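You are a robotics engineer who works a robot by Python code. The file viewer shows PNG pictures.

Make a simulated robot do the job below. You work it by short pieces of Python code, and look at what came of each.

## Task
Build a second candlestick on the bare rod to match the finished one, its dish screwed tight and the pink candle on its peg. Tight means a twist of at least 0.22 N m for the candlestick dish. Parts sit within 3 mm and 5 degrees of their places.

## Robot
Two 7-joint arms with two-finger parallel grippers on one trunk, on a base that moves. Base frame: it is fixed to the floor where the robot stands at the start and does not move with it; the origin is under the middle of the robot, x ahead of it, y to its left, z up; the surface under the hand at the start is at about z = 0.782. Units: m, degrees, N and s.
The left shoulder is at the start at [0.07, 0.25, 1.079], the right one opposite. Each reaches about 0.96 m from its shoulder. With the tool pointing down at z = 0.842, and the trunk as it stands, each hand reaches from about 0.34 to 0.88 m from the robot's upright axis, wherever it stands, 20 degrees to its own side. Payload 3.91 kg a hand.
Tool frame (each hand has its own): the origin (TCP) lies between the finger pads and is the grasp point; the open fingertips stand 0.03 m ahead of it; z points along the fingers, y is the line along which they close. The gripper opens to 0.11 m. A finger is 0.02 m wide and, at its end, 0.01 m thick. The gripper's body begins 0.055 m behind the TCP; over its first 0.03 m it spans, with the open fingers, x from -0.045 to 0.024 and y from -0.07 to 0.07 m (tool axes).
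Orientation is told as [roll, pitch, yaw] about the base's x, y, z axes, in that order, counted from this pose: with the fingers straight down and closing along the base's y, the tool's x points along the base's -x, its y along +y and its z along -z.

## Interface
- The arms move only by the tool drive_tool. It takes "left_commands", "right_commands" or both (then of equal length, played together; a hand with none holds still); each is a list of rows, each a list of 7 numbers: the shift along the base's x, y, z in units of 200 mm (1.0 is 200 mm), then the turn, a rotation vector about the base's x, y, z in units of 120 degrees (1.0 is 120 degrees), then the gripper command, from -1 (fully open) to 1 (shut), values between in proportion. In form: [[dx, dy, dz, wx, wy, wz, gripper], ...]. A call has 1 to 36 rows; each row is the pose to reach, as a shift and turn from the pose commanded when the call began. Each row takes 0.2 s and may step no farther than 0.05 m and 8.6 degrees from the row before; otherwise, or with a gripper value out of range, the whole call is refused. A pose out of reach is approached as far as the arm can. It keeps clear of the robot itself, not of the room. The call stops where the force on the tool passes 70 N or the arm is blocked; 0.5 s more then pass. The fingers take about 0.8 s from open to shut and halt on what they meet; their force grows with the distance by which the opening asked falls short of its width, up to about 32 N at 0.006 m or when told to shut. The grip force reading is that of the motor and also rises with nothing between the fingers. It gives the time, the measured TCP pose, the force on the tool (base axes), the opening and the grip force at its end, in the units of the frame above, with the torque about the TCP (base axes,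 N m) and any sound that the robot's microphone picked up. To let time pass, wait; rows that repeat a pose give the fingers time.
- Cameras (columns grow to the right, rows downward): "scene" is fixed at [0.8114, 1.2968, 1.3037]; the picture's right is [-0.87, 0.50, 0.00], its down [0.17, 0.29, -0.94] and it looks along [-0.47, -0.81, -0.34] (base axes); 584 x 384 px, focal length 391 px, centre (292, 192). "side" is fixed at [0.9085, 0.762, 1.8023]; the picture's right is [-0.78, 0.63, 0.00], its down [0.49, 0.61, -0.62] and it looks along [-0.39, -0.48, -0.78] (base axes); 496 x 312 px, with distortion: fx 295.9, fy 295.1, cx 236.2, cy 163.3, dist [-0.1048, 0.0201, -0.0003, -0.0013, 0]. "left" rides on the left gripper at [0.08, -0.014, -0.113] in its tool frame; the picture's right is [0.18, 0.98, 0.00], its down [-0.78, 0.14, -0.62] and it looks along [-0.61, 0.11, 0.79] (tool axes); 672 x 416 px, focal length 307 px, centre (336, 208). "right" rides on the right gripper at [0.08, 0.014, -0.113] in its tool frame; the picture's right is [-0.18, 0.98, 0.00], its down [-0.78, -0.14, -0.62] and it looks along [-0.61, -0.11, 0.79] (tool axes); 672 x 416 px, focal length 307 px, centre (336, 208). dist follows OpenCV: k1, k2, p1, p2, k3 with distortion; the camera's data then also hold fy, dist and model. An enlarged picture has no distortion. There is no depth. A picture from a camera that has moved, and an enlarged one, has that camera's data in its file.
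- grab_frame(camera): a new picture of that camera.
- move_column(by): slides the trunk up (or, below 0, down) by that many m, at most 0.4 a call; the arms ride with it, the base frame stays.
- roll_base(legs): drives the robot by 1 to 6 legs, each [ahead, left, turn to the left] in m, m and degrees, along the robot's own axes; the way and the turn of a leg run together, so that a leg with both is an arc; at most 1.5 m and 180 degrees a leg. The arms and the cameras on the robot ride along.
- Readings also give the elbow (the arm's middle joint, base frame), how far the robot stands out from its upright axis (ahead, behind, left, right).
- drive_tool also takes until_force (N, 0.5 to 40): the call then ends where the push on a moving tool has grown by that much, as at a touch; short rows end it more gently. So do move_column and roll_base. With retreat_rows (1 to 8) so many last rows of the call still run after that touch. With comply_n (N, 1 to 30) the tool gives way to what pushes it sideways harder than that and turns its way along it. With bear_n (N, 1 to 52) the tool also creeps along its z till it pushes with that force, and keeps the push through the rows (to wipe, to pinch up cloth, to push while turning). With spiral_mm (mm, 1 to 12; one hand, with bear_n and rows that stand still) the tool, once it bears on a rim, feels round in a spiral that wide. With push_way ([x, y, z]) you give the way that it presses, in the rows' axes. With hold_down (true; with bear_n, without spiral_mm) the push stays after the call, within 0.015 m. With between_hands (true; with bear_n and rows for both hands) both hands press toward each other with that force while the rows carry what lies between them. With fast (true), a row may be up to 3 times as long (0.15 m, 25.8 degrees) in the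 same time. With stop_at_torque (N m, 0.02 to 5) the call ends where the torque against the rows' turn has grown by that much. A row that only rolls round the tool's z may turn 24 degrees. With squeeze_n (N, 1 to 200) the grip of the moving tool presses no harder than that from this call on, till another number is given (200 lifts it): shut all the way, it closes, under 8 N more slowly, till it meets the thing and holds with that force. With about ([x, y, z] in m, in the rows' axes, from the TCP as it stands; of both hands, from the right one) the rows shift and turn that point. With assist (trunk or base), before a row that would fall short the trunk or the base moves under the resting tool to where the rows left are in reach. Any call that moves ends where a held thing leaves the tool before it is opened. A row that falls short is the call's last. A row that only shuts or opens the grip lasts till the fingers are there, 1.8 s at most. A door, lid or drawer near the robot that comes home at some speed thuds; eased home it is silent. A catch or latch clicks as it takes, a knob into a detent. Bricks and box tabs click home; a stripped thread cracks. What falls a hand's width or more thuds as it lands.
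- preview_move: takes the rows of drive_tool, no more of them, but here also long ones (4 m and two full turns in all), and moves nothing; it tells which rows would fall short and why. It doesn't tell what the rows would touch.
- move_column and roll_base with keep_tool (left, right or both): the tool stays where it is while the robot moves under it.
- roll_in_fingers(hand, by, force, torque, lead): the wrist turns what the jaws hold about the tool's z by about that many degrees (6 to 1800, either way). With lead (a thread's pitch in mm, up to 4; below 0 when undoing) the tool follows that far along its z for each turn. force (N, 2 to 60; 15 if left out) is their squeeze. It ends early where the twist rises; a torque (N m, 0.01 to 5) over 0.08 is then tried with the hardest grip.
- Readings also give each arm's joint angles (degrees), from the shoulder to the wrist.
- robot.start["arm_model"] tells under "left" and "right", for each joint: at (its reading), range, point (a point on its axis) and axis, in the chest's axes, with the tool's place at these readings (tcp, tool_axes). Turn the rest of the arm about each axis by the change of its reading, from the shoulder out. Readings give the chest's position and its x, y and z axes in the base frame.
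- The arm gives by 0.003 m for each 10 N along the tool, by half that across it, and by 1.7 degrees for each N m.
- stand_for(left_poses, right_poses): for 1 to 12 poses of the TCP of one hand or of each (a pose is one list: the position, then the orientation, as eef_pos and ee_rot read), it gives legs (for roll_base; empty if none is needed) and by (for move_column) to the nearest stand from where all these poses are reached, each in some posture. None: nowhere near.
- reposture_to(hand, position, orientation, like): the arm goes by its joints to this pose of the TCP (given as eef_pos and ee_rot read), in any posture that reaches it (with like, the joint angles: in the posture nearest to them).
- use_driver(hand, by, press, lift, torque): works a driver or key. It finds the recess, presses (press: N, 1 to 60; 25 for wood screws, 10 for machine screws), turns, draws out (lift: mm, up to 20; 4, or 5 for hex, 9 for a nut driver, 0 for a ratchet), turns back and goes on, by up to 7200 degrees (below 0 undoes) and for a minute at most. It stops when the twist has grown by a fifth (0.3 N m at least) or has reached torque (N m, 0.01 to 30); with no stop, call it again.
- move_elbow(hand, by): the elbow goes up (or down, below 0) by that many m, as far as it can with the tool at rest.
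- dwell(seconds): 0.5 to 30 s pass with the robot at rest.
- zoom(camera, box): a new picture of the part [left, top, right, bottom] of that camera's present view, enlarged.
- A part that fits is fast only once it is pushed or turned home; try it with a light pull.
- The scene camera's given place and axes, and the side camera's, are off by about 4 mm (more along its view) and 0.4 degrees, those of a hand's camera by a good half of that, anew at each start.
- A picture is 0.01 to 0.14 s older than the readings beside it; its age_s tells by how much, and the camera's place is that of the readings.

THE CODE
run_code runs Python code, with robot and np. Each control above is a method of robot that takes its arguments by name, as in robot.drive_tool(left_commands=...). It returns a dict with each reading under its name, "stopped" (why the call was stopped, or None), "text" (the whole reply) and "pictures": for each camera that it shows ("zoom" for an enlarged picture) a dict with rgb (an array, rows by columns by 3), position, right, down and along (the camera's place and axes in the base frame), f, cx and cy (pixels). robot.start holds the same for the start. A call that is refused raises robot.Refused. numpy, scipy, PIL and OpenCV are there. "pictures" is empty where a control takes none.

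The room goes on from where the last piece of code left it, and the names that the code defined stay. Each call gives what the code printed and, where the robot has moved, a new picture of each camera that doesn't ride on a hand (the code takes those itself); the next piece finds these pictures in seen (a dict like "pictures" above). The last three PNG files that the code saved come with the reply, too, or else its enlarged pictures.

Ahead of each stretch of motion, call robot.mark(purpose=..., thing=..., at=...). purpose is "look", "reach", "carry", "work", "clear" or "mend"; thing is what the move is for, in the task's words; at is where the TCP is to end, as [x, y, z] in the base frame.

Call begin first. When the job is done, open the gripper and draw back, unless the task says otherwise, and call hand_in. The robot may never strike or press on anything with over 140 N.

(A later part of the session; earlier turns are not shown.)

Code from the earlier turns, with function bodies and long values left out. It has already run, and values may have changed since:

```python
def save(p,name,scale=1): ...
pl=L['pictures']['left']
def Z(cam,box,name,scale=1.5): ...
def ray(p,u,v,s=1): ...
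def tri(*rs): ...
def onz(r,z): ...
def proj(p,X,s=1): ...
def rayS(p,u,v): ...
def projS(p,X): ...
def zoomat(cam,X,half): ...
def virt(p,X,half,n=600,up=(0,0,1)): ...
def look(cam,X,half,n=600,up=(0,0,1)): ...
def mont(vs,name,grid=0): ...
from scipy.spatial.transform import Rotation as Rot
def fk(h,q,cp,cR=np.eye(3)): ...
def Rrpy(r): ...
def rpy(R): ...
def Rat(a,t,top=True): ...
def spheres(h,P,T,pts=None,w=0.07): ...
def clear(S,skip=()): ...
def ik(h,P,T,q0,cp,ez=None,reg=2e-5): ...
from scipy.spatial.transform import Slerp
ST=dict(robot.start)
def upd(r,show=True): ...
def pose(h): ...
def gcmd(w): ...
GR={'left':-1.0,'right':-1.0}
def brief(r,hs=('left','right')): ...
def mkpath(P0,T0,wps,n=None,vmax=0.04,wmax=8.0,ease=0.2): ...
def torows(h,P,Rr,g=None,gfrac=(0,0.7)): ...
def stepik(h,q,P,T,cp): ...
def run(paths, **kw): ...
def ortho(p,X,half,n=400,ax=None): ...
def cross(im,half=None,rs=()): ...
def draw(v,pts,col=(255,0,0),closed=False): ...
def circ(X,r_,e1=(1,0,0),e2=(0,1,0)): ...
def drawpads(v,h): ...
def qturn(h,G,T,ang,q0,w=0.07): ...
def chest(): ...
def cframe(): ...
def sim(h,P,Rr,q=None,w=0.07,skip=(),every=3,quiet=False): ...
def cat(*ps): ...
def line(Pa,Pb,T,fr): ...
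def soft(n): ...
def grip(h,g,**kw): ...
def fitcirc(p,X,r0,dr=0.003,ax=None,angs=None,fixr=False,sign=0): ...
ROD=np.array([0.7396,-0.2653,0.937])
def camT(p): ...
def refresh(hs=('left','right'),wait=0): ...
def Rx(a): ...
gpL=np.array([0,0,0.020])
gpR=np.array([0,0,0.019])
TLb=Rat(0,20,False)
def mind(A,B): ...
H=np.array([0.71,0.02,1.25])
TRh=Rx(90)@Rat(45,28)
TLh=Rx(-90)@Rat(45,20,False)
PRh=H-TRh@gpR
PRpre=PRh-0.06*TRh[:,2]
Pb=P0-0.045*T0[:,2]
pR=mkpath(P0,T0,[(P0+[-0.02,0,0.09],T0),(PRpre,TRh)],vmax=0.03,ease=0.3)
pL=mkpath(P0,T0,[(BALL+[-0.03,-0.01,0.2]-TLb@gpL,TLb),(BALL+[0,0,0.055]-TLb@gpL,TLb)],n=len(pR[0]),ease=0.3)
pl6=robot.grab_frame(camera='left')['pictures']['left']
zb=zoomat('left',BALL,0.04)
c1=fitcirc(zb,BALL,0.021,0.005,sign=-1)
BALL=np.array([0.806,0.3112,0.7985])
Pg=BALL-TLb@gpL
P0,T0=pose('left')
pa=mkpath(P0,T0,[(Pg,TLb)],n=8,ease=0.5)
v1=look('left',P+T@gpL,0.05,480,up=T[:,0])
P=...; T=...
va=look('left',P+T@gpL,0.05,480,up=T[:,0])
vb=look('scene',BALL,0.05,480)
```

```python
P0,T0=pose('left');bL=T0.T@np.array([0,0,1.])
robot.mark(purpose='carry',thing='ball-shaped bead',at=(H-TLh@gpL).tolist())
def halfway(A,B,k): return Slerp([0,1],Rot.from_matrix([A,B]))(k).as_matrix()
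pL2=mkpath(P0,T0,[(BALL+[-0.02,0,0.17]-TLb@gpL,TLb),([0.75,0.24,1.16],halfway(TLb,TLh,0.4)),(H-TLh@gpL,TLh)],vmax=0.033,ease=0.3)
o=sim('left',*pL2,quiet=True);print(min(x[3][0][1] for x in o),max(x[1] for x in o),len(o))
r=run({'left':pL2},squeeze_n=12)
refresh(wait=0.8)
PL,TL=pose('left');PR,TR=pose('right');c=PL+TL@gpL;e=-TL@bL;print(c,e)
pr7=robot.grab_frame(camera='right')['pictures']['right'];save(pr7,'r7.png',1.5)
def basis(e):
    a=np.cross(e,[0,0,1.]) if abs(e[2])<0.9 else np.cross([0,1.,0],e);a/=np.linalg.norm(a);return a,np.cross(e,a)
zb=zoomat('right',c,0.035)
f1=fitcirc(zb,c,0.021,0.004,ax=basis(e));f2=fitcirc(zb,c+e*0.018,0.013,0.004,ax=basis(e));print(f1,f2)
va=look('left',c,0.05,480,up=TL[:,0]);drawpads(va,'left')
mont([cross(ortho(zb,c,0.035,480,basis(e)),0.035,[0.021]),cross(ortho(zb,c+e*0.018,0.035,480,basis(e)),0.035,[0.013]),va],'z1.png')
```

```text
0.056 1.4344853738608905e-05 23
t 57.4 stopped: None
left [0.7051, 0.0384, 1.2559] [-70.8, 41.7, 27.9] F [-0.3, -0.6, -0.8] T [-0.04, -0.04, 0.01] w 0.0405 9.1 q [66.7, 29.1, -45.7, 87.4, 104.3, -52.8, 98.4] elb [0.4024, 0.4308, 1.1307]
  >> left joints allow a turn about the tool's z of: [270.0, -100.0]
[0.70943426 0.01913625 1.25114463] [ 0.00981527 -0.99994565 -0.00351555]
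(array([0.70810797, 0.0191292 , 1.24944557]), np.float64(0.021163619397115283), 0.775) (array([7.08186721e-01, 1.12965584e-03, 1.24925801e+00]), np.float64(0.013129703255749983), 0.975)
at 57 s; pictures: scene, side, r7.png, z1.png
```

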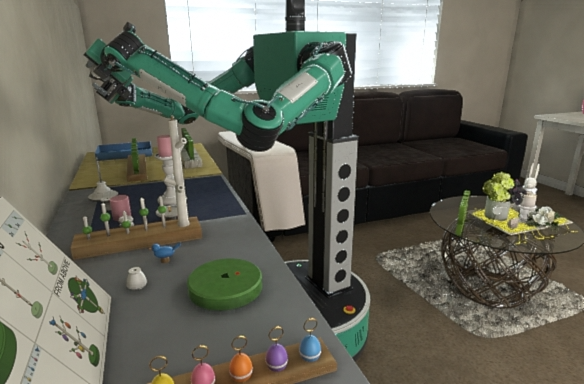

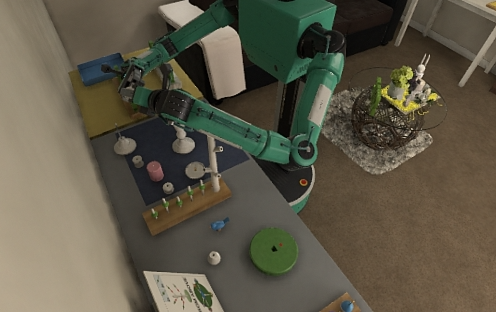

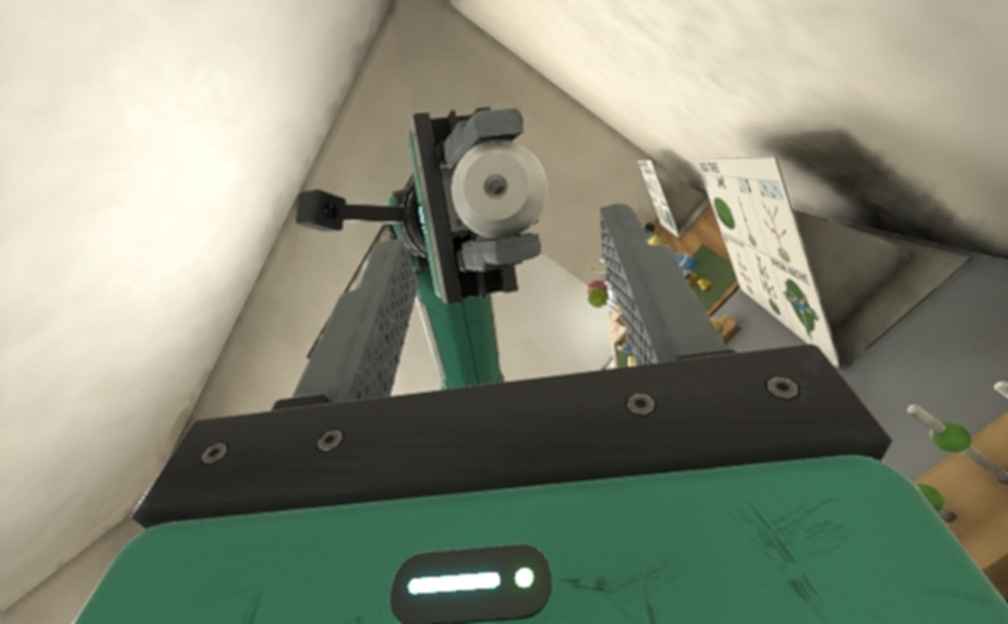

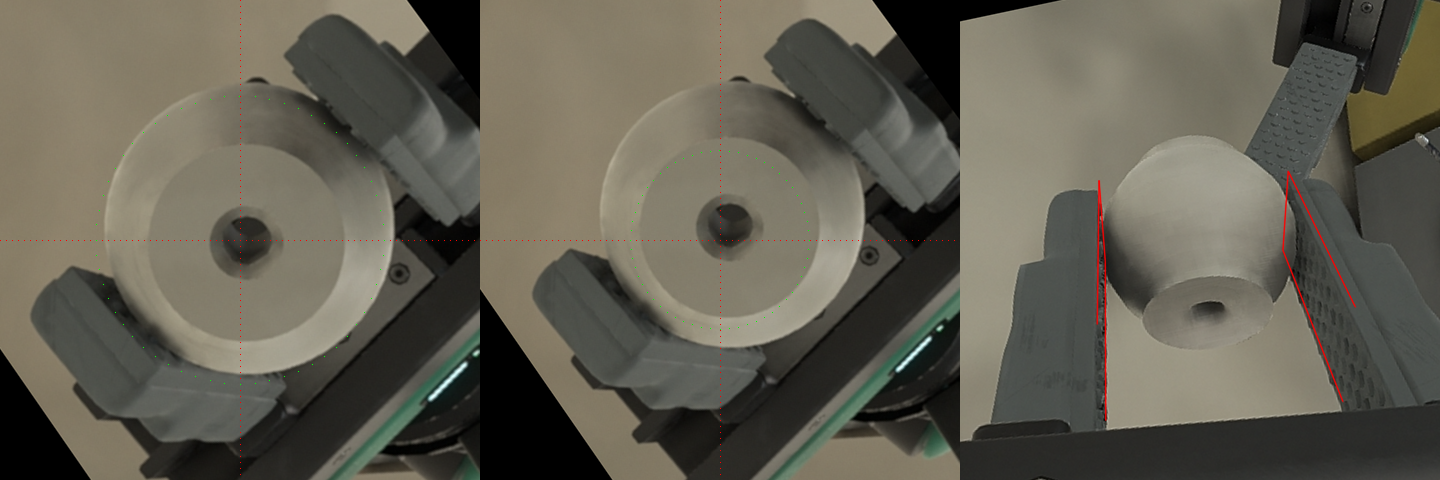

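```python
C=f1[0];Pg=C-TRh@gpR
robot.mark(purpose='reach',thing='ball-shaped bead',at=Pg.tolist())
P0,T0=pose('right')
r=run({'right':(*mkpath(P0,T0,[(Pg,TRh)],n=8,ease=0.5),gcmd(0.06))})
refresh(wait=0.6);PR,TR=pose('right')
zb=zoomat('right',C,0.035);f1=fitcirc(zb,C,0.021,0.003,ax=basis(e));err=TR.T@(f1[0]-PR)-gpR;print(f1,err)
v1=look('right',PR+TR@gpR,0.05,480,up=TR[:,0]);drawpads(v1,'right')
v2=look('left',C,0.05,480,up=TL[:,0]);drawpads(v2,'right')
if abs(err[1])<0.0013 and np.linalg.norm(err)<0.003:
    r=grip('right',1.0,squeeze_n=7.5);brief(r,['left'])
    refresh(wait=0.3)
v3=look('right',PR+TR@gpR,0.05,480,up=TR[:,0])
mont([v1,v2,v3],'z1.png')
```

```text
t 59.9 stopped: None
right [0.7016, 0.0052, 1.2451] [-115.0, 38.6, 143.2] F [0.5, 0.0, -0.8] T [-0.01, 0.0, 0.0] w 0.0602 0.1 q [56.9, 25.7, -50.9, 89.3, -29.0, 20.9, -37.0] elb [0.3837, -0.4106, 1.0694]
  >> right joints allow a turn about the tool's z of: [280.0, -160.0]
(array([0.70776961, 0.01912382, 1.25003293]), np.float64(0.021045801677891537), 0.7166666666666667) [ 0.0001863  -0.00039509 -0.00167352]
t 61.4 stopped: None
right [0.7019, 0.005, 1.2446] [-114.8, 38.5, 143.5] F [-1.0, -0.9, 0.4] T [0.01, -0.04, 0.03] w 0.0407 5.0 q [57.0, 25.7, -51.1, 89.2, -29.0, 20.9, -36.8] elb [0.3837, -0.4106, 1.0694]
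  >> right joints allow a turn about the tool's z of: [280.0, -160.0]
t 61.4 stopped: None
left [0.7072, 0.039, 1.2548] [-70.7, 41.7, 27.8] F [1.2, 1.8, -0.9] T [0.02, 0.0, 0.0] w 0.0405 10.1 q [66.8, 29.1, -45.7, 87.3, 104.3, -52.9, 98.3] elb [0.4038, 0.4275, 1.1309]
  >> right joints allow a turn about the tool's z of: [280.0, -160.0]
at 61 s; pictures: scene, side, z1.png
```

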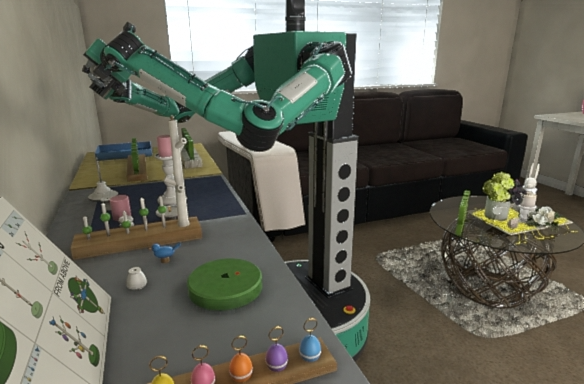

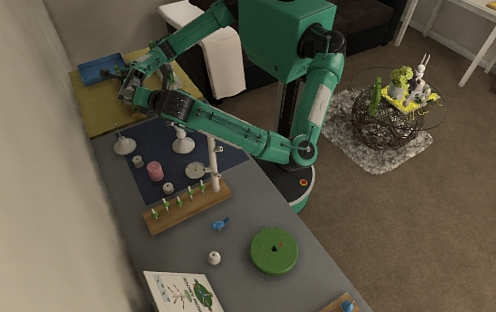

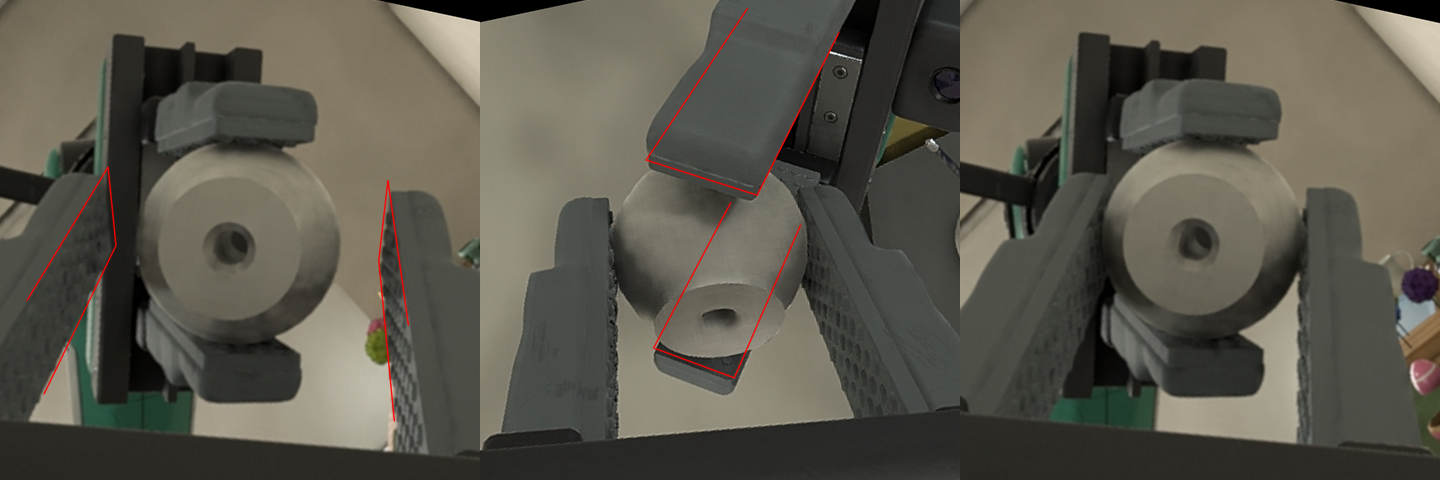

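```python
print('card corner',onz(ray(pl6,812,160,1.5),0.78))
P0,T0=pose('left');Pb=P0-0.05*T0[:,2];PR,TR=pose('right');eR=TR.T@e
robot.mark(purpose='clear',thing='ball-shaped bead',at=Pb.tolist())
fr=[0,0,0.08,0.35,0.75,1]
r=run({'left':(*line(P0,Pb,T0,fr),gcmd(0.07),(0,0.33)),'right':line(PR,PR,TR,fr)},squeeze_n=12)
refresh(wait=0.2)
assert abs(ST['right_grip_width']-0.0405)<0.002
PEAR=np.array([0.734,0.418,0.791]);TLp=Rat(0,0,False);gpP=np.array([0,0,0.0235])
Trod=Rat(20,28)
robot.mark(purpose='carry',thing='ball-shaped bead',at=(np.array([0.739,-0.266,0.86])-Trod@gpR).tolist())
P0,T0=pose('left')
pL=mkpath(P0,T0,[([0.73,0.28,1.18],halfway(T0,TLp,0.55)),(PEAR+[0,-0.01,0.2]-TLp@gpP,TLp),(PEAR+[0,0,0.06]-TLp@gpP,TLp)],vmax=0.033,ease=0.3)
o=sim('left',*pL,quiet=True);print(min(x[3][0][1] for x in o),max(x[1] for x in o),len(o));assert min(x[3][0][1] for x in o)>0.03
P0,T0=pose('right')
pR=mkpath(P0,T0,[(np.array([0.738,-0.195,0.99])-Trod@gpR,Trod)],n=len(pL[0]),ease=0.3)
o=sim('right',*pR,every=100);print(min(x[3][0][1] for x in o),max(x[1] for x in o));assert min(x[3][0][1] for x in o)>0.02
r=run({'right':pR,'left':pL})
refresh(wait=0.8)
def beadpose(r_eq,r_top,dz,gp_):
    P,T=pose('right');c=P+T@gp_;zb=zoomat('right',c,0.03)
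    f1=fitcirc(zb,c,r_eq,0.003);f2=fitcirc(zb,f1[0]+[0,0,dz],r_top,0.003);print(f1,f2)
    e=f2[0]-f1[0];e/=np.linalg.norm(e);print('tilt',np.degrees(e[:2]))
    return f1[0],e,[cross(ortho(zb,f1[0],0.03,480),0.03,[f1[1]]),cross(ortho(zb,f2[0],0.03,480),0.03,[f2[1]])]
c,e,ims=beadpose(0.021,0.013,0.018,gpR-[0,0,0.0015])
mont(ims+[cross(ortho(zoomat('right',ROD,0.01),ROD,0.012,480),0.012,[0.003])],'z1.png')
```

```text
card corner [0.7974 0.4437 0.78  ]
t 63.3 stopped: None
left [0.6932, 0.086, 1.267] [-70.7, 41.8, 27.8] F [-0.2, 0.1, 0.4] T [0.02, 0.0, -0.01] w 0.0702 0.0 q [65.6, 34.0, -42.4, 90.2, 107.5, -55.9, 97.8] elb [0.3851, 0.4629, 1.1311]
right [0.7016, 0.0055, 1.2448] [-115.0, 38.7, 143.3] F [0.7, 0.2, -0.1] T [0.0, 0.02, -0.02] w 0.0404 9.4 q [57.0, 25.7, -51.0, 89.2, -29.1, 21.0, -36.9] elb [0.3833, -0.4079, 1.0715]
  >> left joints allow a turn about the tool's z of: [270.0, -100.0]
  >> right joints allow a turn about the tool's z of: [280.0, -160.0]
0.054 0.00018768473885562967 21
0 [7.030e-01 1.000e-03 1.239e+00] 0.0 [ 58.  27. -53.  90. -29.  20. -36.] [ 0.39 -0.42  1.07] [('sign2', 0.103), ('fcandle', 0.121), ('wall', 0.14)]
20 [ 0.73  -0.198  1.007] 0.0 [ 116.   24. -147.   89.  -80.   25.   39.] [ 0.41 -0.4   1.41] [('rod', 0.047), ('wall', 0.104), ('fcandle', 0.123)]
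0.047 9.590065191494983e-05
t 68.6 stopped: None
right [0.7299, -0.1986, 1.0081] [0.1, 27.8, -159.9] F [-0.4, 0.6, 0.3] T [0.0, 0.01, -0.02] w 0.0404 9.5 q [116.6, 23.7, -147.2, 89.1, -79.1, 24.7, 38.3] elb [0.4069, -0.4008, 1.4117]
left [0.7368, 0.4173, 0.8727] [0.0, -0.1, -0.2] F [-1.0, -0.4, 0.2] T [0.02, 0.01, 0.02] w 0.0702 0.0 q [65.4, 38.1, -70.9, 52.9, 72.6, -80.8, 12.9] elb [0.3705, 0.4802, 1.1301]
  >> left joints allow a turn about the tool's z of: [180.0, -160.0]
  >> right joints allow a turn about the tool's z of: [130.0, -210.0]
(array([ 0.73842657, -0.19555396,  0.99223126]), np.float64(0.021065784136542268), 0.7583333333333333) (array([ 0.73851518, -0.19584067,  1.01023126]), np.float64(0.013056827262548719), 0.9416666666666667)
tilt [ 0.28201957 -0.91250626]
at 69 s; pictures: scene, side, z1.png
```

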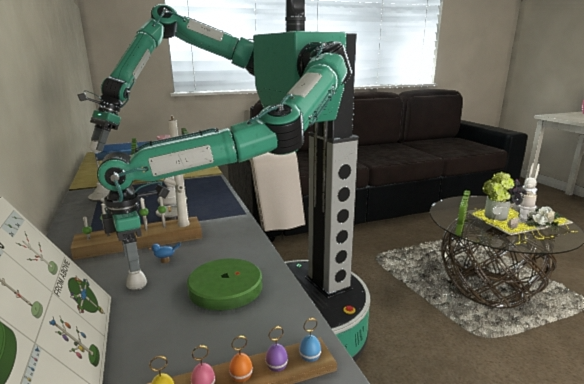

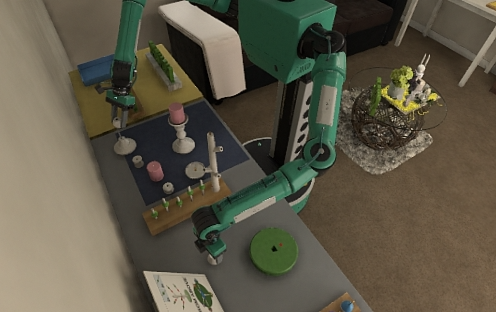

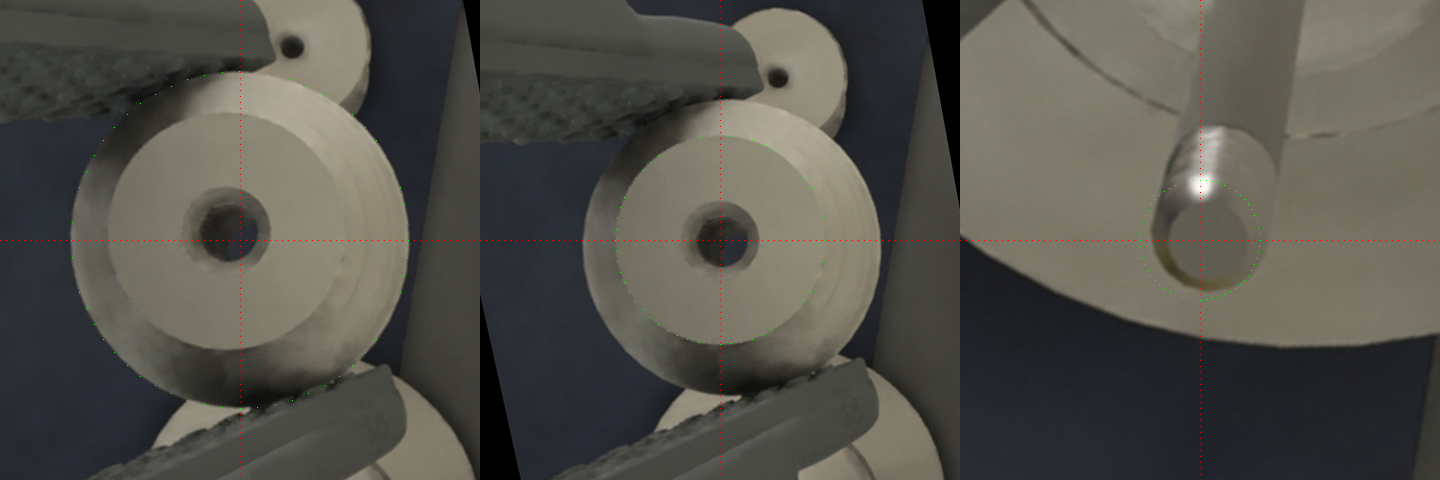

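```python
def over_rod(c,e,down,gap=0.006,n=8):
    P0,T0=pose('right');hb=T0.T@(c-e*down-P0)
    T1=Rot.from_rotvec(np.cross(e,[0,0,1.])).as_matrix()@T0
    pa=mkpath(P0,T0,[(ROD+[0,0.004,gap+0.008]-T1@hb,T1),(ROD+[0,0,gap]-T1@hb,T1)],n=n,ease=0.45)
    run({'right':pa});refresh(['right'],0.8);return hb
def check_rod(hb,down,r_eq):
    P,T=pose('right');b_=P+T@hb;print(b_,b_-ROD)
    print(fitcirc(zoomat('right',b_+[0,0,down],0.03),b_+[0,0,down],r_eq))
    mont([cross(ortho(zoomat('right',b_,0.01),ROD,0.012,480),0.012,[0.002]),cross(look('scene',ROD+[-0.0056,0,0.01],0.035,480)['rgb']),cross(look('side',ROD+[0,0,0.01],0.035,480)['rgb'])],'z1.png')
ROD=np.array([0.7394,-0.2656,0.937])
hb=over_rod(c,e,0.018);check_rod(hb,0.018,0.021)
```

```text
t 70.8 stopped: None
right [0.7302, -0.2694, 0.9765] [1.3, 27.7, -159.4] F [0.9, 1.3, -0.1] T [0.01, -0.01, 0.0] w 0.0404 9.6 q [103.7, 39.6, -129.0, 87.6, -94.6, 36.1, 32.7] elb [0.3799, -0.4927, 1.3226]
  >> right joints allow a turn about the tool's z of: [140.0, -200.0]
[ 0.73837991 -0.26487085  0.94433375] [-0.00102009  0.00072915  0.00733375]
(array([ 0.73828624, -0.2647935 ,  0.96233375]), np.float64(0.021017678185548578), 0.7416666666666667)
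at 71 s; pictures: scene, side, z1.png
```

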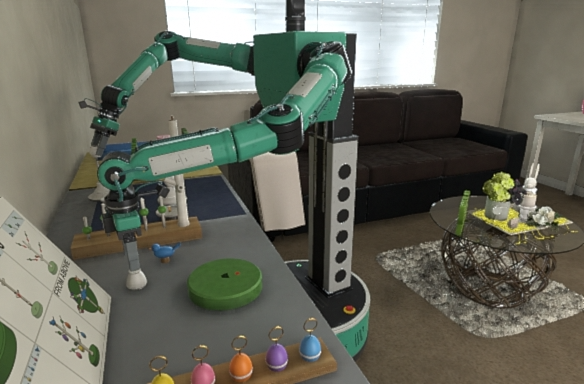

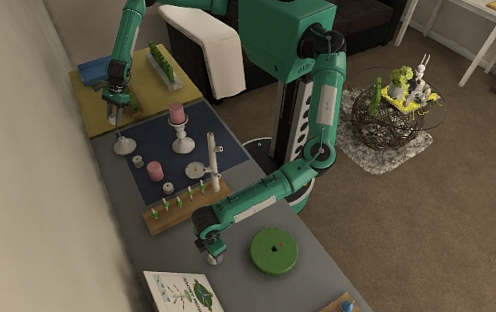

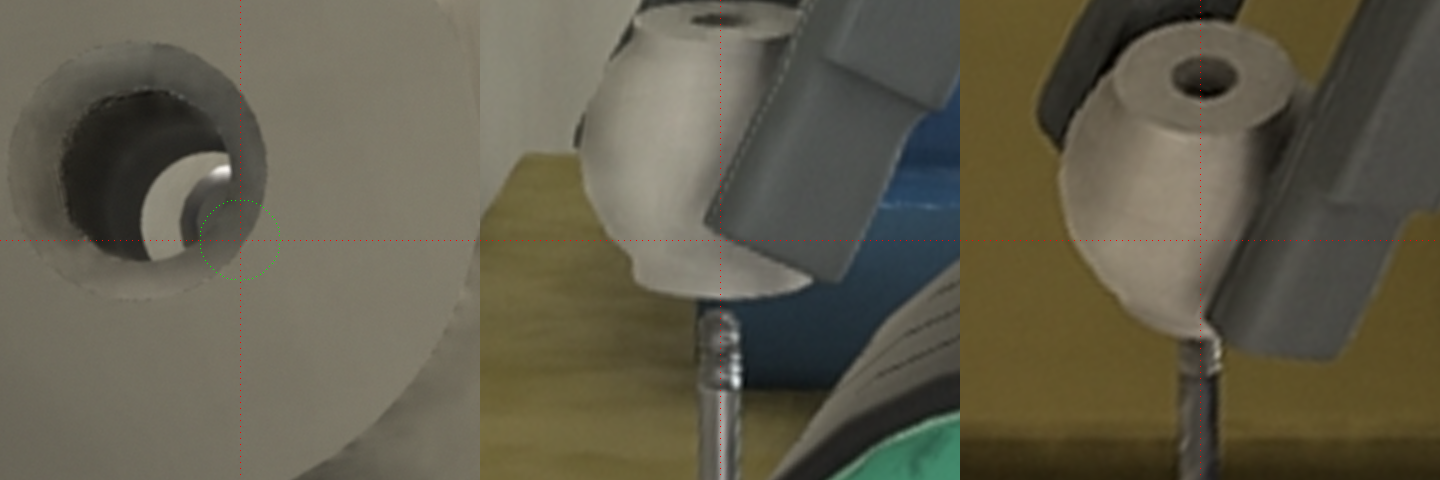

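```python
P0,T0=pose('right')
d=np.array([0.0008,-0.0007,0])
Ps=[P0+d+[0,0,-z_] for z_ in [0.002,0.005,0.008,0.012,0.03,0.06,0.09,0.097,0.099,0.101,0.103,0.105,0.107,0.109]]
r=run({'right':(np.array(Ps),Rot.from_matrix([T0]*len(Ps)))},until_force=3.5)
refresh(wait=0.5);P,T=pose('right');print(P-P0,P+T@hb)
mont([look('right',P+T@gpR,0.06,480,up=T[:,0]),look('scene',[0.734,-0.265,0.85],0.09,480),look('side',[0.739,-0.265,0.85],0.07,480)],'z1.png')
P,T=pose('left')
f=fitcirc(zoomat('left',[0.735,0.418,0.82],0.03),[0.736,0.418,0.8225],0.013,0.004);print(f,P+T@gpP)
va=look('left',P+T@gpP-[0,0,0.02],0.06,480,up=T[:,0]);drawpads(va,'left')
vb=look('scene',PEAR+[0,0,0.03],0.06,480);drawpads(vb,'left');draw(vb,circ(f[0],0.013),(0,255,0));draw(vb,circ([f[0][0],f[0][1],0.791],0.0225),(0,255,0))
vc=look('side',PEAR+[0,0,0.03],0.06,480);drawpads(vc,'left');draw(vc,circ(f[0],0.013),(0,255,0))
mont([va,vb,vc],'z2.png')
```

```text
t 76.2 stopped: stopped in row 11 (right hand): the force on the tool changed by as much as was asked; the commanded pose now lies on the row's line, as far along as the tool got
right [0.7299, -0.2684, 0.8778] [1.2, 27.9, -159.4] F [0.8, 0.8, -0.7] T [0.05, -0.01, 0.02] w 0.0404 9.4 q [89.0, 38.7, -122.0, 81.0, -105.0, 33.1, 34.9] elb [0.3898, -0.4877, 1.2423]
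  >> right joints allow a turn about the tool's z of: [150.0, -210.0]
  >> stopped in row 11 (right hand): the force on the tool changed by as much as was asked; the commanded pose now lies on the row's line, as far along as the tool got
[ 0.0008 -0.0026 -0.1001] [ 0.73917555 -0.26739299  0.84423959]
(array([0.73453413, 0.42071732, 0.8225    ]), np.float64(0.012741914063826076), 0.85) [0.73447111 0.41673035 0.84960012]
at 76 s; pictures: scene, side, z1.png, z2.png
```

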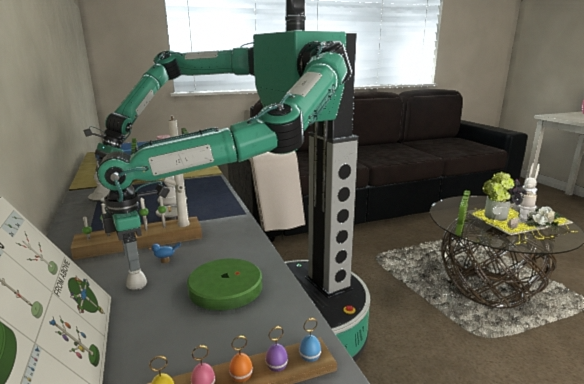

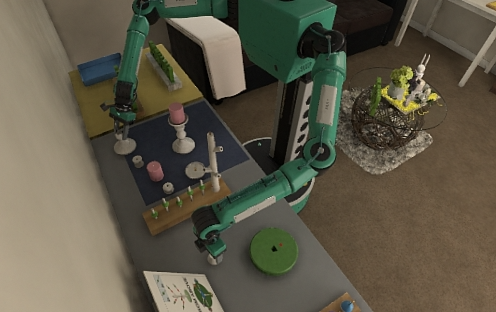

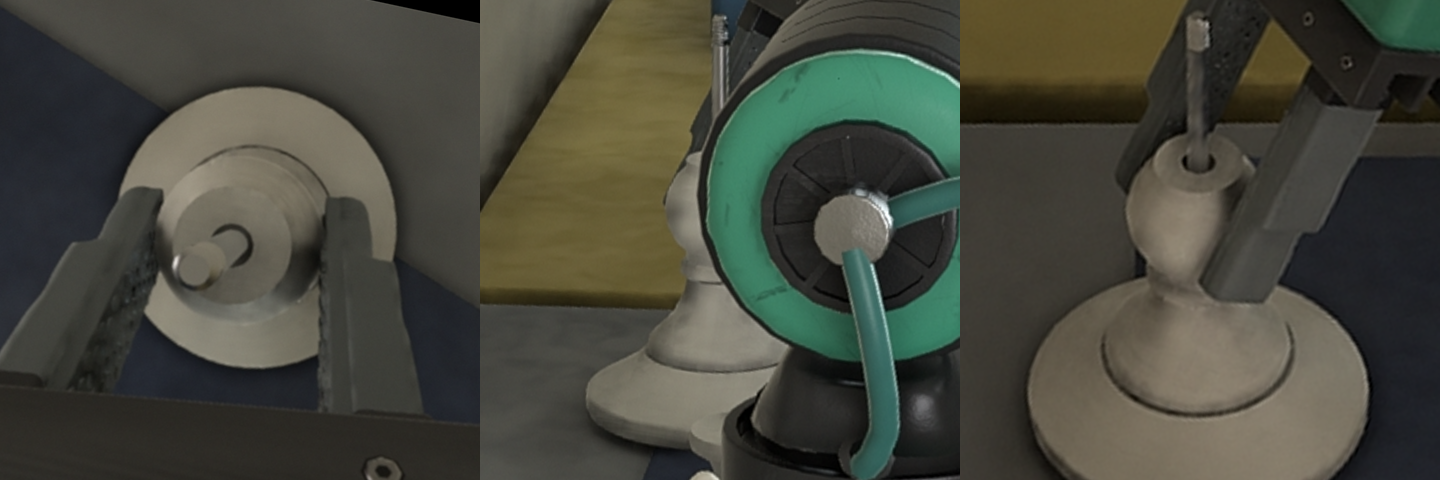

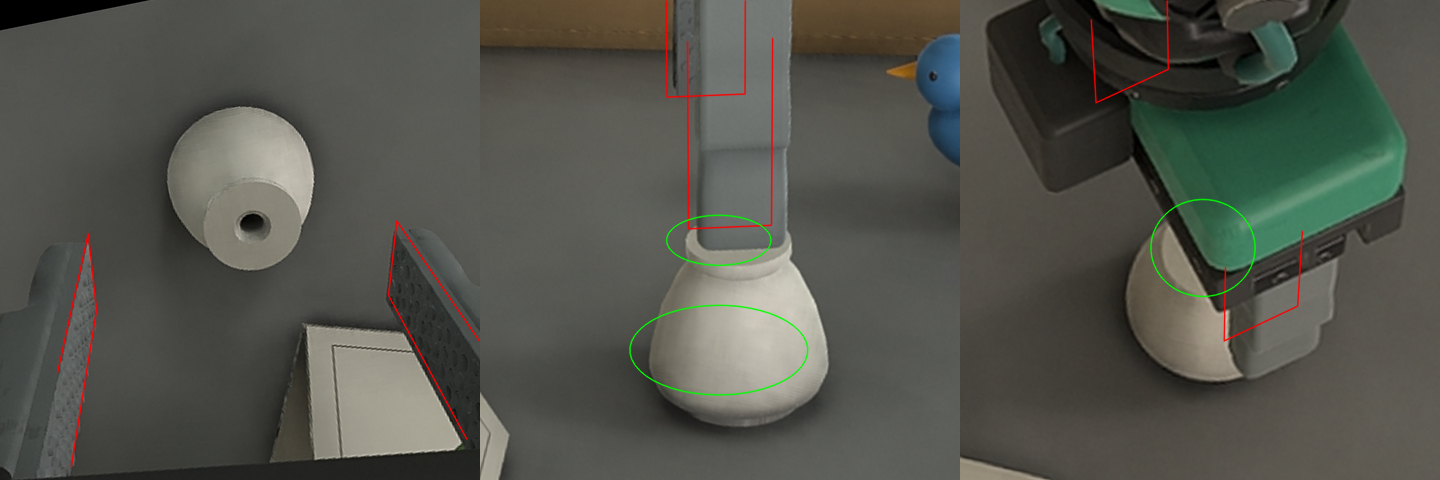

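```python
P0,T0=pose('right');Pb=P0-0.05*T0[:,2]
robot.mark(purpose='clear',thing='ball-shaped bead',at=Pb.tolist())
r=run({'right':(*line(P0,Pb,T0,[0,0,0.08,0.35,0.75,1]),gcmd(0.068),(0,0.33))})
refresh(wait=0.5)
PEAR=np.array([0.7328,0.4202,0.7885]);gpP=np.array([0,0,0.024]);Pg=PEAR-TLp@gpP
robot.mark(purpose='reach',thing='pear-shaped bead',at=Pg.tolist())
P0,T0=pose('left')
r=run({'left':line(P0,Pg,TLp,[0.06,0.2,0.4,0.6,0.75,0.86,0.93,0.975,1])})
refresh(['left'],0.5);P,T=pose('left');print(P+T@gpP)
v1=look('left',P+T@gpP,0.05,480,up=T[:,0]);drawpads(v1,'left')
vb=look('scene',PEAR,0.05,480);drawpads(vb,'left')
mont([v1,vb,look('scene',[0.734,-0.265,0.86],0.09,480)],'z1.png')
```

```text
t 78.1 stopped: None
right [0.7087, -0.2769, 0.9201] [1.2, 27.8, -159.4] F [1.2, 0.0, -0.5] T [-0.02, -0.02, 0.01] w 0.0686 0.0 q [93.6, 43.6, -121.3, 89.0, -106.1, 37.2, 36.4] elb [0.3691, -0.5139, 1.2709]
  >> right joints allow a turn about the tool's z of: [140.0, -210.0]
t 80.1 stopped: None
left [0.7342, 0.4201, 0.8144] [0.0, -0.1, -0.2] F [-0.4, 0.6, 0.3] T [0.03, 0.0, -0.03] w 0.0702 0.1 q [61.5, 34.6, -70.4, 45.6, 71.5, -75.3, 9.2] elb [0.3746, 0.4604, 1.1039]
  >> left joints allow a turn about the tool's z of: [180.0, -160.0]
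[0.73269137 0.42031625 0.79070015]
at 80 s; pictures: scene, side, z1.png
```

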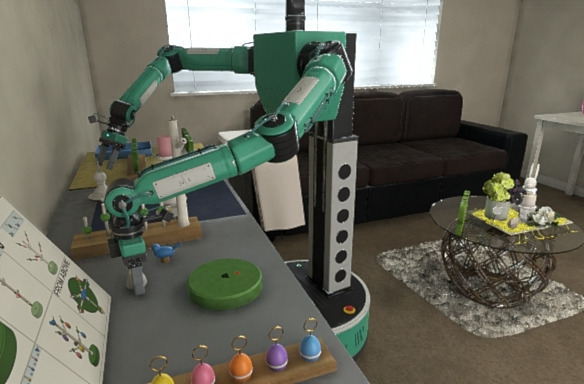

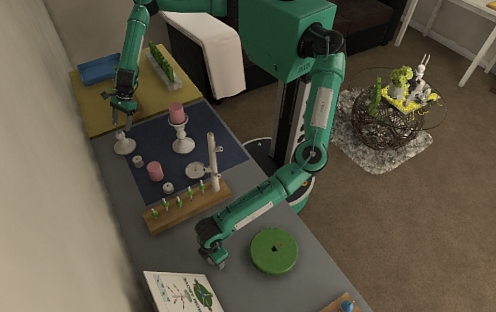

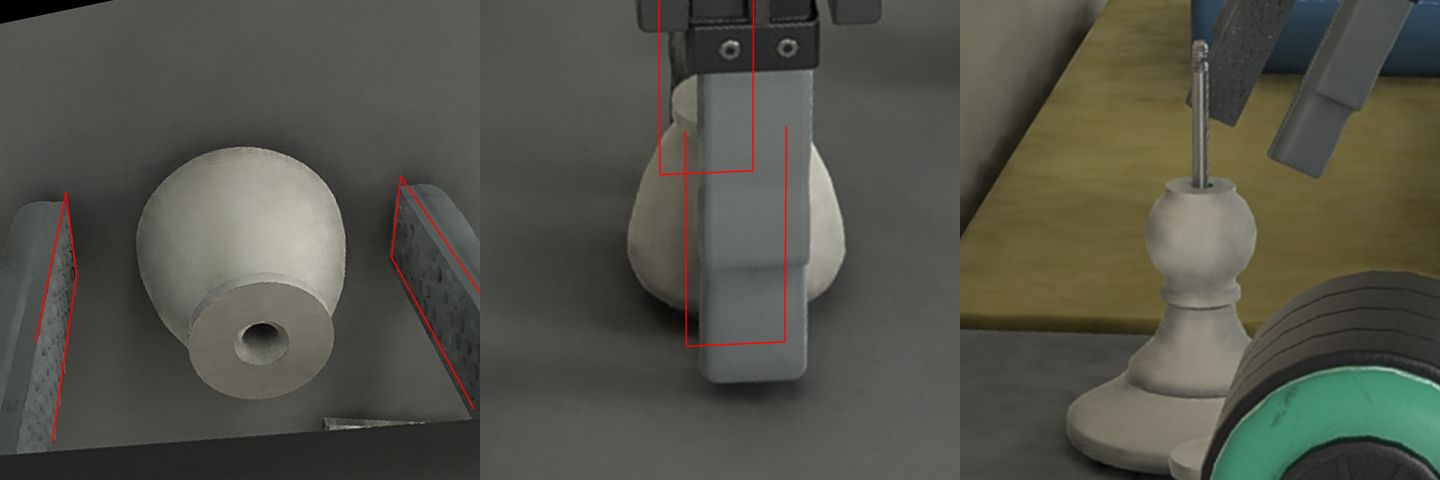

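```python
P0,T0=pose('left')
r=upd(robot.drive_tool(left_commands=[[0,0,-0.0022/0.2,0,0,0,GR['left']],[0,0,-0.0022/0.2,0,0,0,1]],squeeze_n=7.5),False);GR['left']=1.0;brief(r,['left'])
refresh(wait=0.5);P,T=pose('left');print(P+T@gpP)
v1=look('left',P+T@gpP,0.05,480,up=T[:,0]);drawpads(v1,'left')
vb=look('scene',PEAR,0.05,480);drawpads(vb,'left')
mont([v1,vb],'z1.png')
TLh=Rx(-90)@Rat(45,0,False)
P0,T0=pose('left');bL=T0.T@np.array([0,0,1.])
pL2=mkpath(P0,T0,[(PEAR+[-0.005,-0.005,0.17]-TLp@gpP,TLp),([0.72,0.28,1.17],halfway(TLp,TLh,0.45)),(H-TLh@gpP,TLh)],vmax=0.033,ease=0.3)
oL=sim('left',*pL2,every=4)
P0,T0=pose('right')
pR=mkpath(P0,T0,[(P0+[-0.02,0,0.08],T0),(PRpre,TRh)],n=len(pL2[0]),ease=0.3)
oR=sim('right',*pR,every=4);print(min(mind(a[2],b[2]) for a,b in zip(oL,oR)))
```

```text
t 82.4 stopped: None
left [0.7353, 0.4201, 0.8109] [0.1, -0.1, -0.3] F [-0.5, -0.2, 1.7] T [0.04, -0.01, 0.0] w 0.044 8.4 q [61.5, 34.2, -70.4, 44.8, 71.3, -75.1, 8.9] elb [0.3731, 0.4545, 1.1025]
  >> left joints allow a turn about the tool's z of: [180.0, -160.0]
[0.73381674 0.41949575 0.78640001]
0 [0.733 0.419 0.823] 0.0 [ 62.  35. -70.  47.  71. -77.  10.] [0.38 0.47 1.11] [('bird', 0.052), ('stubs', 0.134), ('br2', 0.159)]
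4 [0.731 0.418 0.908] 0.0 [ 66.  40. -69.  58.  73. -85.  15.] [0.37 0.49 1.14] [('bird', 0.067), ('stubs', 0.146), ('br1', 0.168)]
8 [0.726 0.403 1.03 ] 0.0 [ 74.  42. -64.  60.  82. -97.  19.] [0.38 0.51 1.18] [('stubs', 0.159), ('bird', 0.176), ('trunk', 0.18)]
12 [0.722 0.312 1.146] 0.0 [  77.   37.  -54.   57.  101. -106.   37.] [0.4  0.48 1.2 ] [('stubs', 0.134), ('trunk', 0.155), ('wall', 0.181)]
16 [0.716 0.202 1.211] 0.0 [ 72.  32. -44.  62. 117. -95.  59.] [0.41 0.45 1.17] [('stubs', 0.109), ('trunk', 0.112), ('wall', 0.172)]
20 [0.712 0.095 1.244] 0.0 [ 65.  26. -38.  72. 123. -74.  73.] [0.41 0.41 1.12] [('stubs', 0.085), ('trunk', 0.085), ('wall', 0.161)]
23 [0.71  0.044 1.25 ] 0.0 [ 61.  22. -36.  75. 124. -64.  76.] [0.41 0.39 1.09] [('trunk', 0.039), ('stubs', 0.042), ('wall', 0.158)]
0 [ 0.705 -0.277  0.932] 0.0 [  95.   44. -121.   90. -105.   38.   36.] [ 0.37 -0.52  1.27] [('rod', 0.034), ('base', 0.101), ('sign1', 0.116)]
4 [ 0.688 -0.277  0.999] 0.0 [ 101.   48. -120.   97. -102.   44.   36.] [ 0.35 -0.54  1.3 ] [('rod', 0.057), ('wall', 0.134), ('fcandle', 0.142)]
8 [ 0.686 -0.264  1.073] 0.0 [ 101.   56. -111.   99.  -81.   35.   17.] [ 0.31 -0.57  1.3 ] [('rod', 0.101), ('wall', 0.138), ('fcandle', 0.167)]
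12 [ 0.685 -0.222  1.143] 0.0 [ 91.  59. -96.  99. -55.  28.  -3.] [ 0.3  -0.58  1.26] [('wall', 0.142), ('rod', 0.166), ('fcandle', 0.179)]
16 [ 0.684 -0.153  1.196] 0.0 [ 73.  53. -74.  98. -33.  24. -23.] [ 0.32 -0.56  1.19] [('wall', 0.146), ('fcandle', 0.185), ('sign2', 0.197)]
20 [ 0.684 -0.083  1.22 ] 0.0 [ 58.  41. -56.  96. -24.  22. -37.] [ 0.35 -0.5   1.1 ] [('sign2', 0.108), ('wall', 0.148), ('fcandle', 0.158)]
23 [ 0.684 -0.05   1.224] 0.0 [ 53.  33. -50.  94. -22.  24. -43.] [ 0.36 -0.46  1.06] [('sign2', 0.073), ('fcandle', 0.133), ('sign1', 0.143)]
0.04620230049156993
at 82 s; pictures: scene, side, z1.png
```

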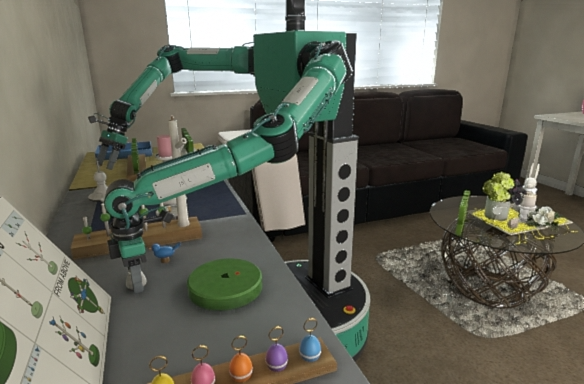

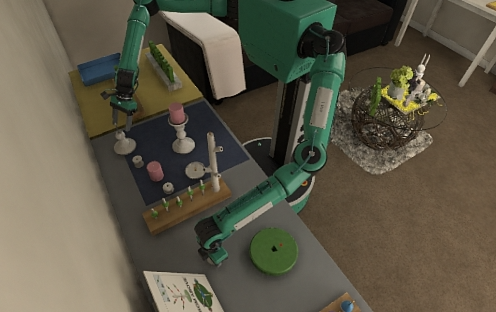

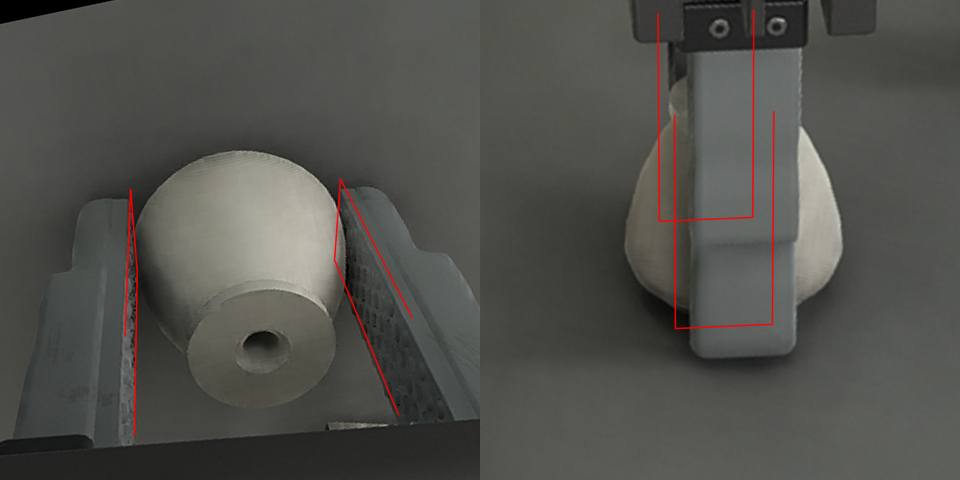

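```python
H=np.array([0.71,0.02,1.265]);gpP=np.array([0,0,0.0225]);PRpre=H-TRh@gpR-0.06*TRh[:,2]
robot.mark(purpose='carry',thing='pear-shaped bead',at=(H-TLh@gpP).tolist())
P0,T0=pose('left')
pL2=mkpath(P0,T0,[(PEAR+[-0.005,-0.005,0.17]-TLp@gpP,TLp),([0.72,0.28,1.17],halfway(TLp,TLh,0.45)),(H-TLh@gpP,TLh)],vmax=0.033,ease=0.3)
P0,T0=pose('right')
pR=mkpath(P0,T0,[(P0+[-0.02,0,0.08],T0),(PRpre,TRh)],n=len(pL2[0]),ease=0.3)
r=run({'left':pL2,'right':pR},squeeze_n=18)
refresh(wait=0.8)
PL,TL=pose('left');PR,TR=pose('right');c=PL+TL@gpP;e=-TL@bL;print(c,e)
zb=zoomat('right',c,0.035)
f1=fitcirc(zb,c,0.0225,0.004,ax=basis(e));f2=fitcirc(zb,c+e*0.0095,0.016,0.004,ax=basis(e));print(f1,f2)
va=look('left',c,0.05,480,up=TL[:,0]);drawpads(va,'left')
mont([cross(ortho(zb,f1[0],0.035,480,basis(e)),0.035,[f1[1]]),cross(ortho(zb,f2[0],0.035,480,basis(e)),0.035,[f2[1]]),va],'z1.png')
```

```text
t 87.8 stopped: None
left [0.7099, 0.0431, 1.266] [-89.6, 45.4, 0.3] F [0.1, -1.2, 0.0] T [0.03, 0.01, 0.01] w 0.0439 19.0 q [62.9, 22.3, -37.3, 75.5, 124.1, -63.4, 77.8] elb [0.4098, 0.39, 1.1069]
right [0.684, -0.0513, 1.2385] [-115.1, 38.6, 143.2] F [0.2, -0.1, 0.1] T [-0.01, 0.0, 0.01] w 0.0686 0.0 q [54.0, 33.1, -49.2, 94.3, -24.1, 23.0, -39.3] elb [0.3553, -0.4606, 1.0708]
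  >> left joints allow a turn about the tool's z of: [250.0, -110.0]
  >> right joints allow a turn about the tool's z of: [280.0, -160.0]
[0.70850017 0.02020013 1.26702288] [-6.06634696e-04 -9.99995157e-01 -3.05252304e-03]
(array([0.70854265, 0.02020699, 1.26476659]), np.float64(0.02270888476604337), 0.7333333333333333) (array([0.7085877 , 0.01070694, 1.26475862]), np.float64(0.01606497324802488), 0.8583333333333333)
at 88 s; pictures: scene, side, z1.png
```

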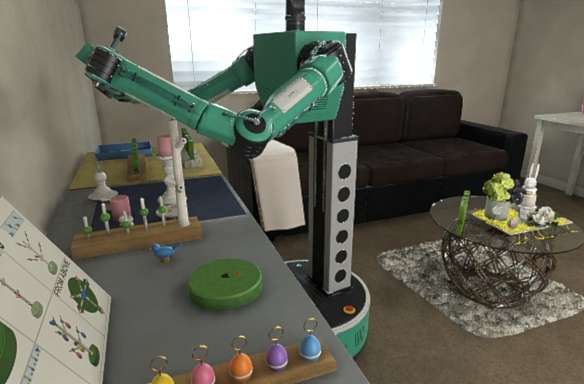

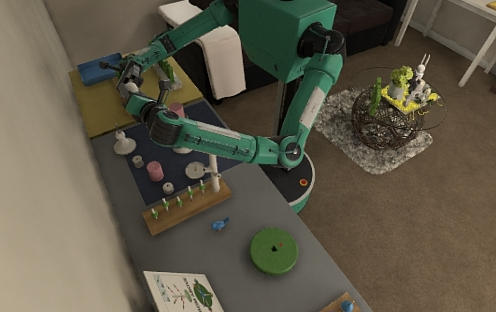

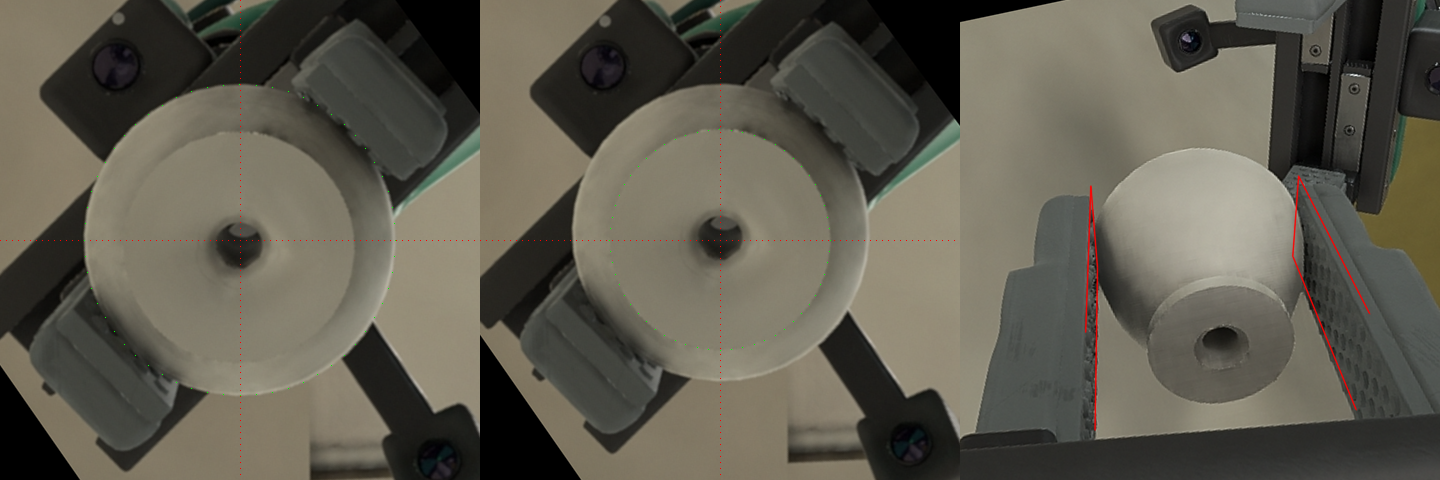

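```python
C=f1[0];Pg=C-TRh@gpR
robot.mark(purpose='reach',thing='pear-shaped bead',at=Pg.tolist())
P0,T0=pose('right')
r=run({'right':(*mkpath(P0,T0,[(Pg,TRh)],n=8,ease=0.5),gcmd(0.062))})
refresh(wait=0.6);PR,TR=pose('right')
zb=zoomat('right',C,0.035);f1=fitcirc(zb,C,0.0227,0.003,ax=basis(e));err=TR.T@(f1[0]-PR)-gpR;print(f1,err)
v1=look('right',PR+TR@gpR,0.05,480,up=TR[:,0]);drawpads(v1,'right')
if abs(err[1])<0.0013 and np.linalg.norm(err)<0.003:
    r=grip('right',1.0,squeeze_n=7.5);brief(r,['left'])
    refresh(wait=0.3)
v2=look('left',C,0.05,480,up=TL[:,0]);drawpads(v2,'right')
v3=look('right',PR+TR@gpR,0.05,480,up=TR[:,0])
mont([v1,v2,v3],'z1.png')
```

```text
t 89.9 stopped: None
right [0.7036, 0.0054, 1.2592] [-115.1, 38.6, 143.2] F [0.2, 0.5, 0.3] T [-0.01, 0.0, -0.03] w 0.0624 0.0 q [59.3, 26.6, -52.9, 89.8, -25.9, 19.4, -38.0] elb [0.3891, -0.4185, 1.0868]
  >> right joints allow a turn about the tool's z of: [280.0, -160.0]
(array([0.71015908, 0.02020425, 1.26534302]), np.float64(0.022425202594386923), 0.6416666666666667) [ 0.00152608  0.00072854 -0.00186489]
t 91.5 stopped: None
right [0.704, 0.0053, 1.2587] [-115.0, 38.4, 143.3] F [-0.6, 1.3, -0.2] T [0.01, 0.0, -0.03] w 0.0439 7.2 q [59.3, 26.6, -53.0, 89.7, -25.8, 19.4, -37.7] elb [0.391, -0.4136, 1.0863]
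  >> right joints allow a turn about the tool's z of: [280.0, -160.0]
t 91.5 stopped: None
left [0.7099, 0.0431, 1.2657] [-89.5, 45.4, 0.4] F [-0.2, 0.4, 0.5] T [-0.04, -0.01, 0.02] w 0.0439 19.1 q [63.0, 22.2, -37.3, 75.4, 124.1, -63.4, 77.7] elb [0.4098, 0.39, 1.1069]
  >> right joints allow a turn about the tool's z of: [280.0, -160.0]
at 92 s; pictures: scene, side, z1.png
```

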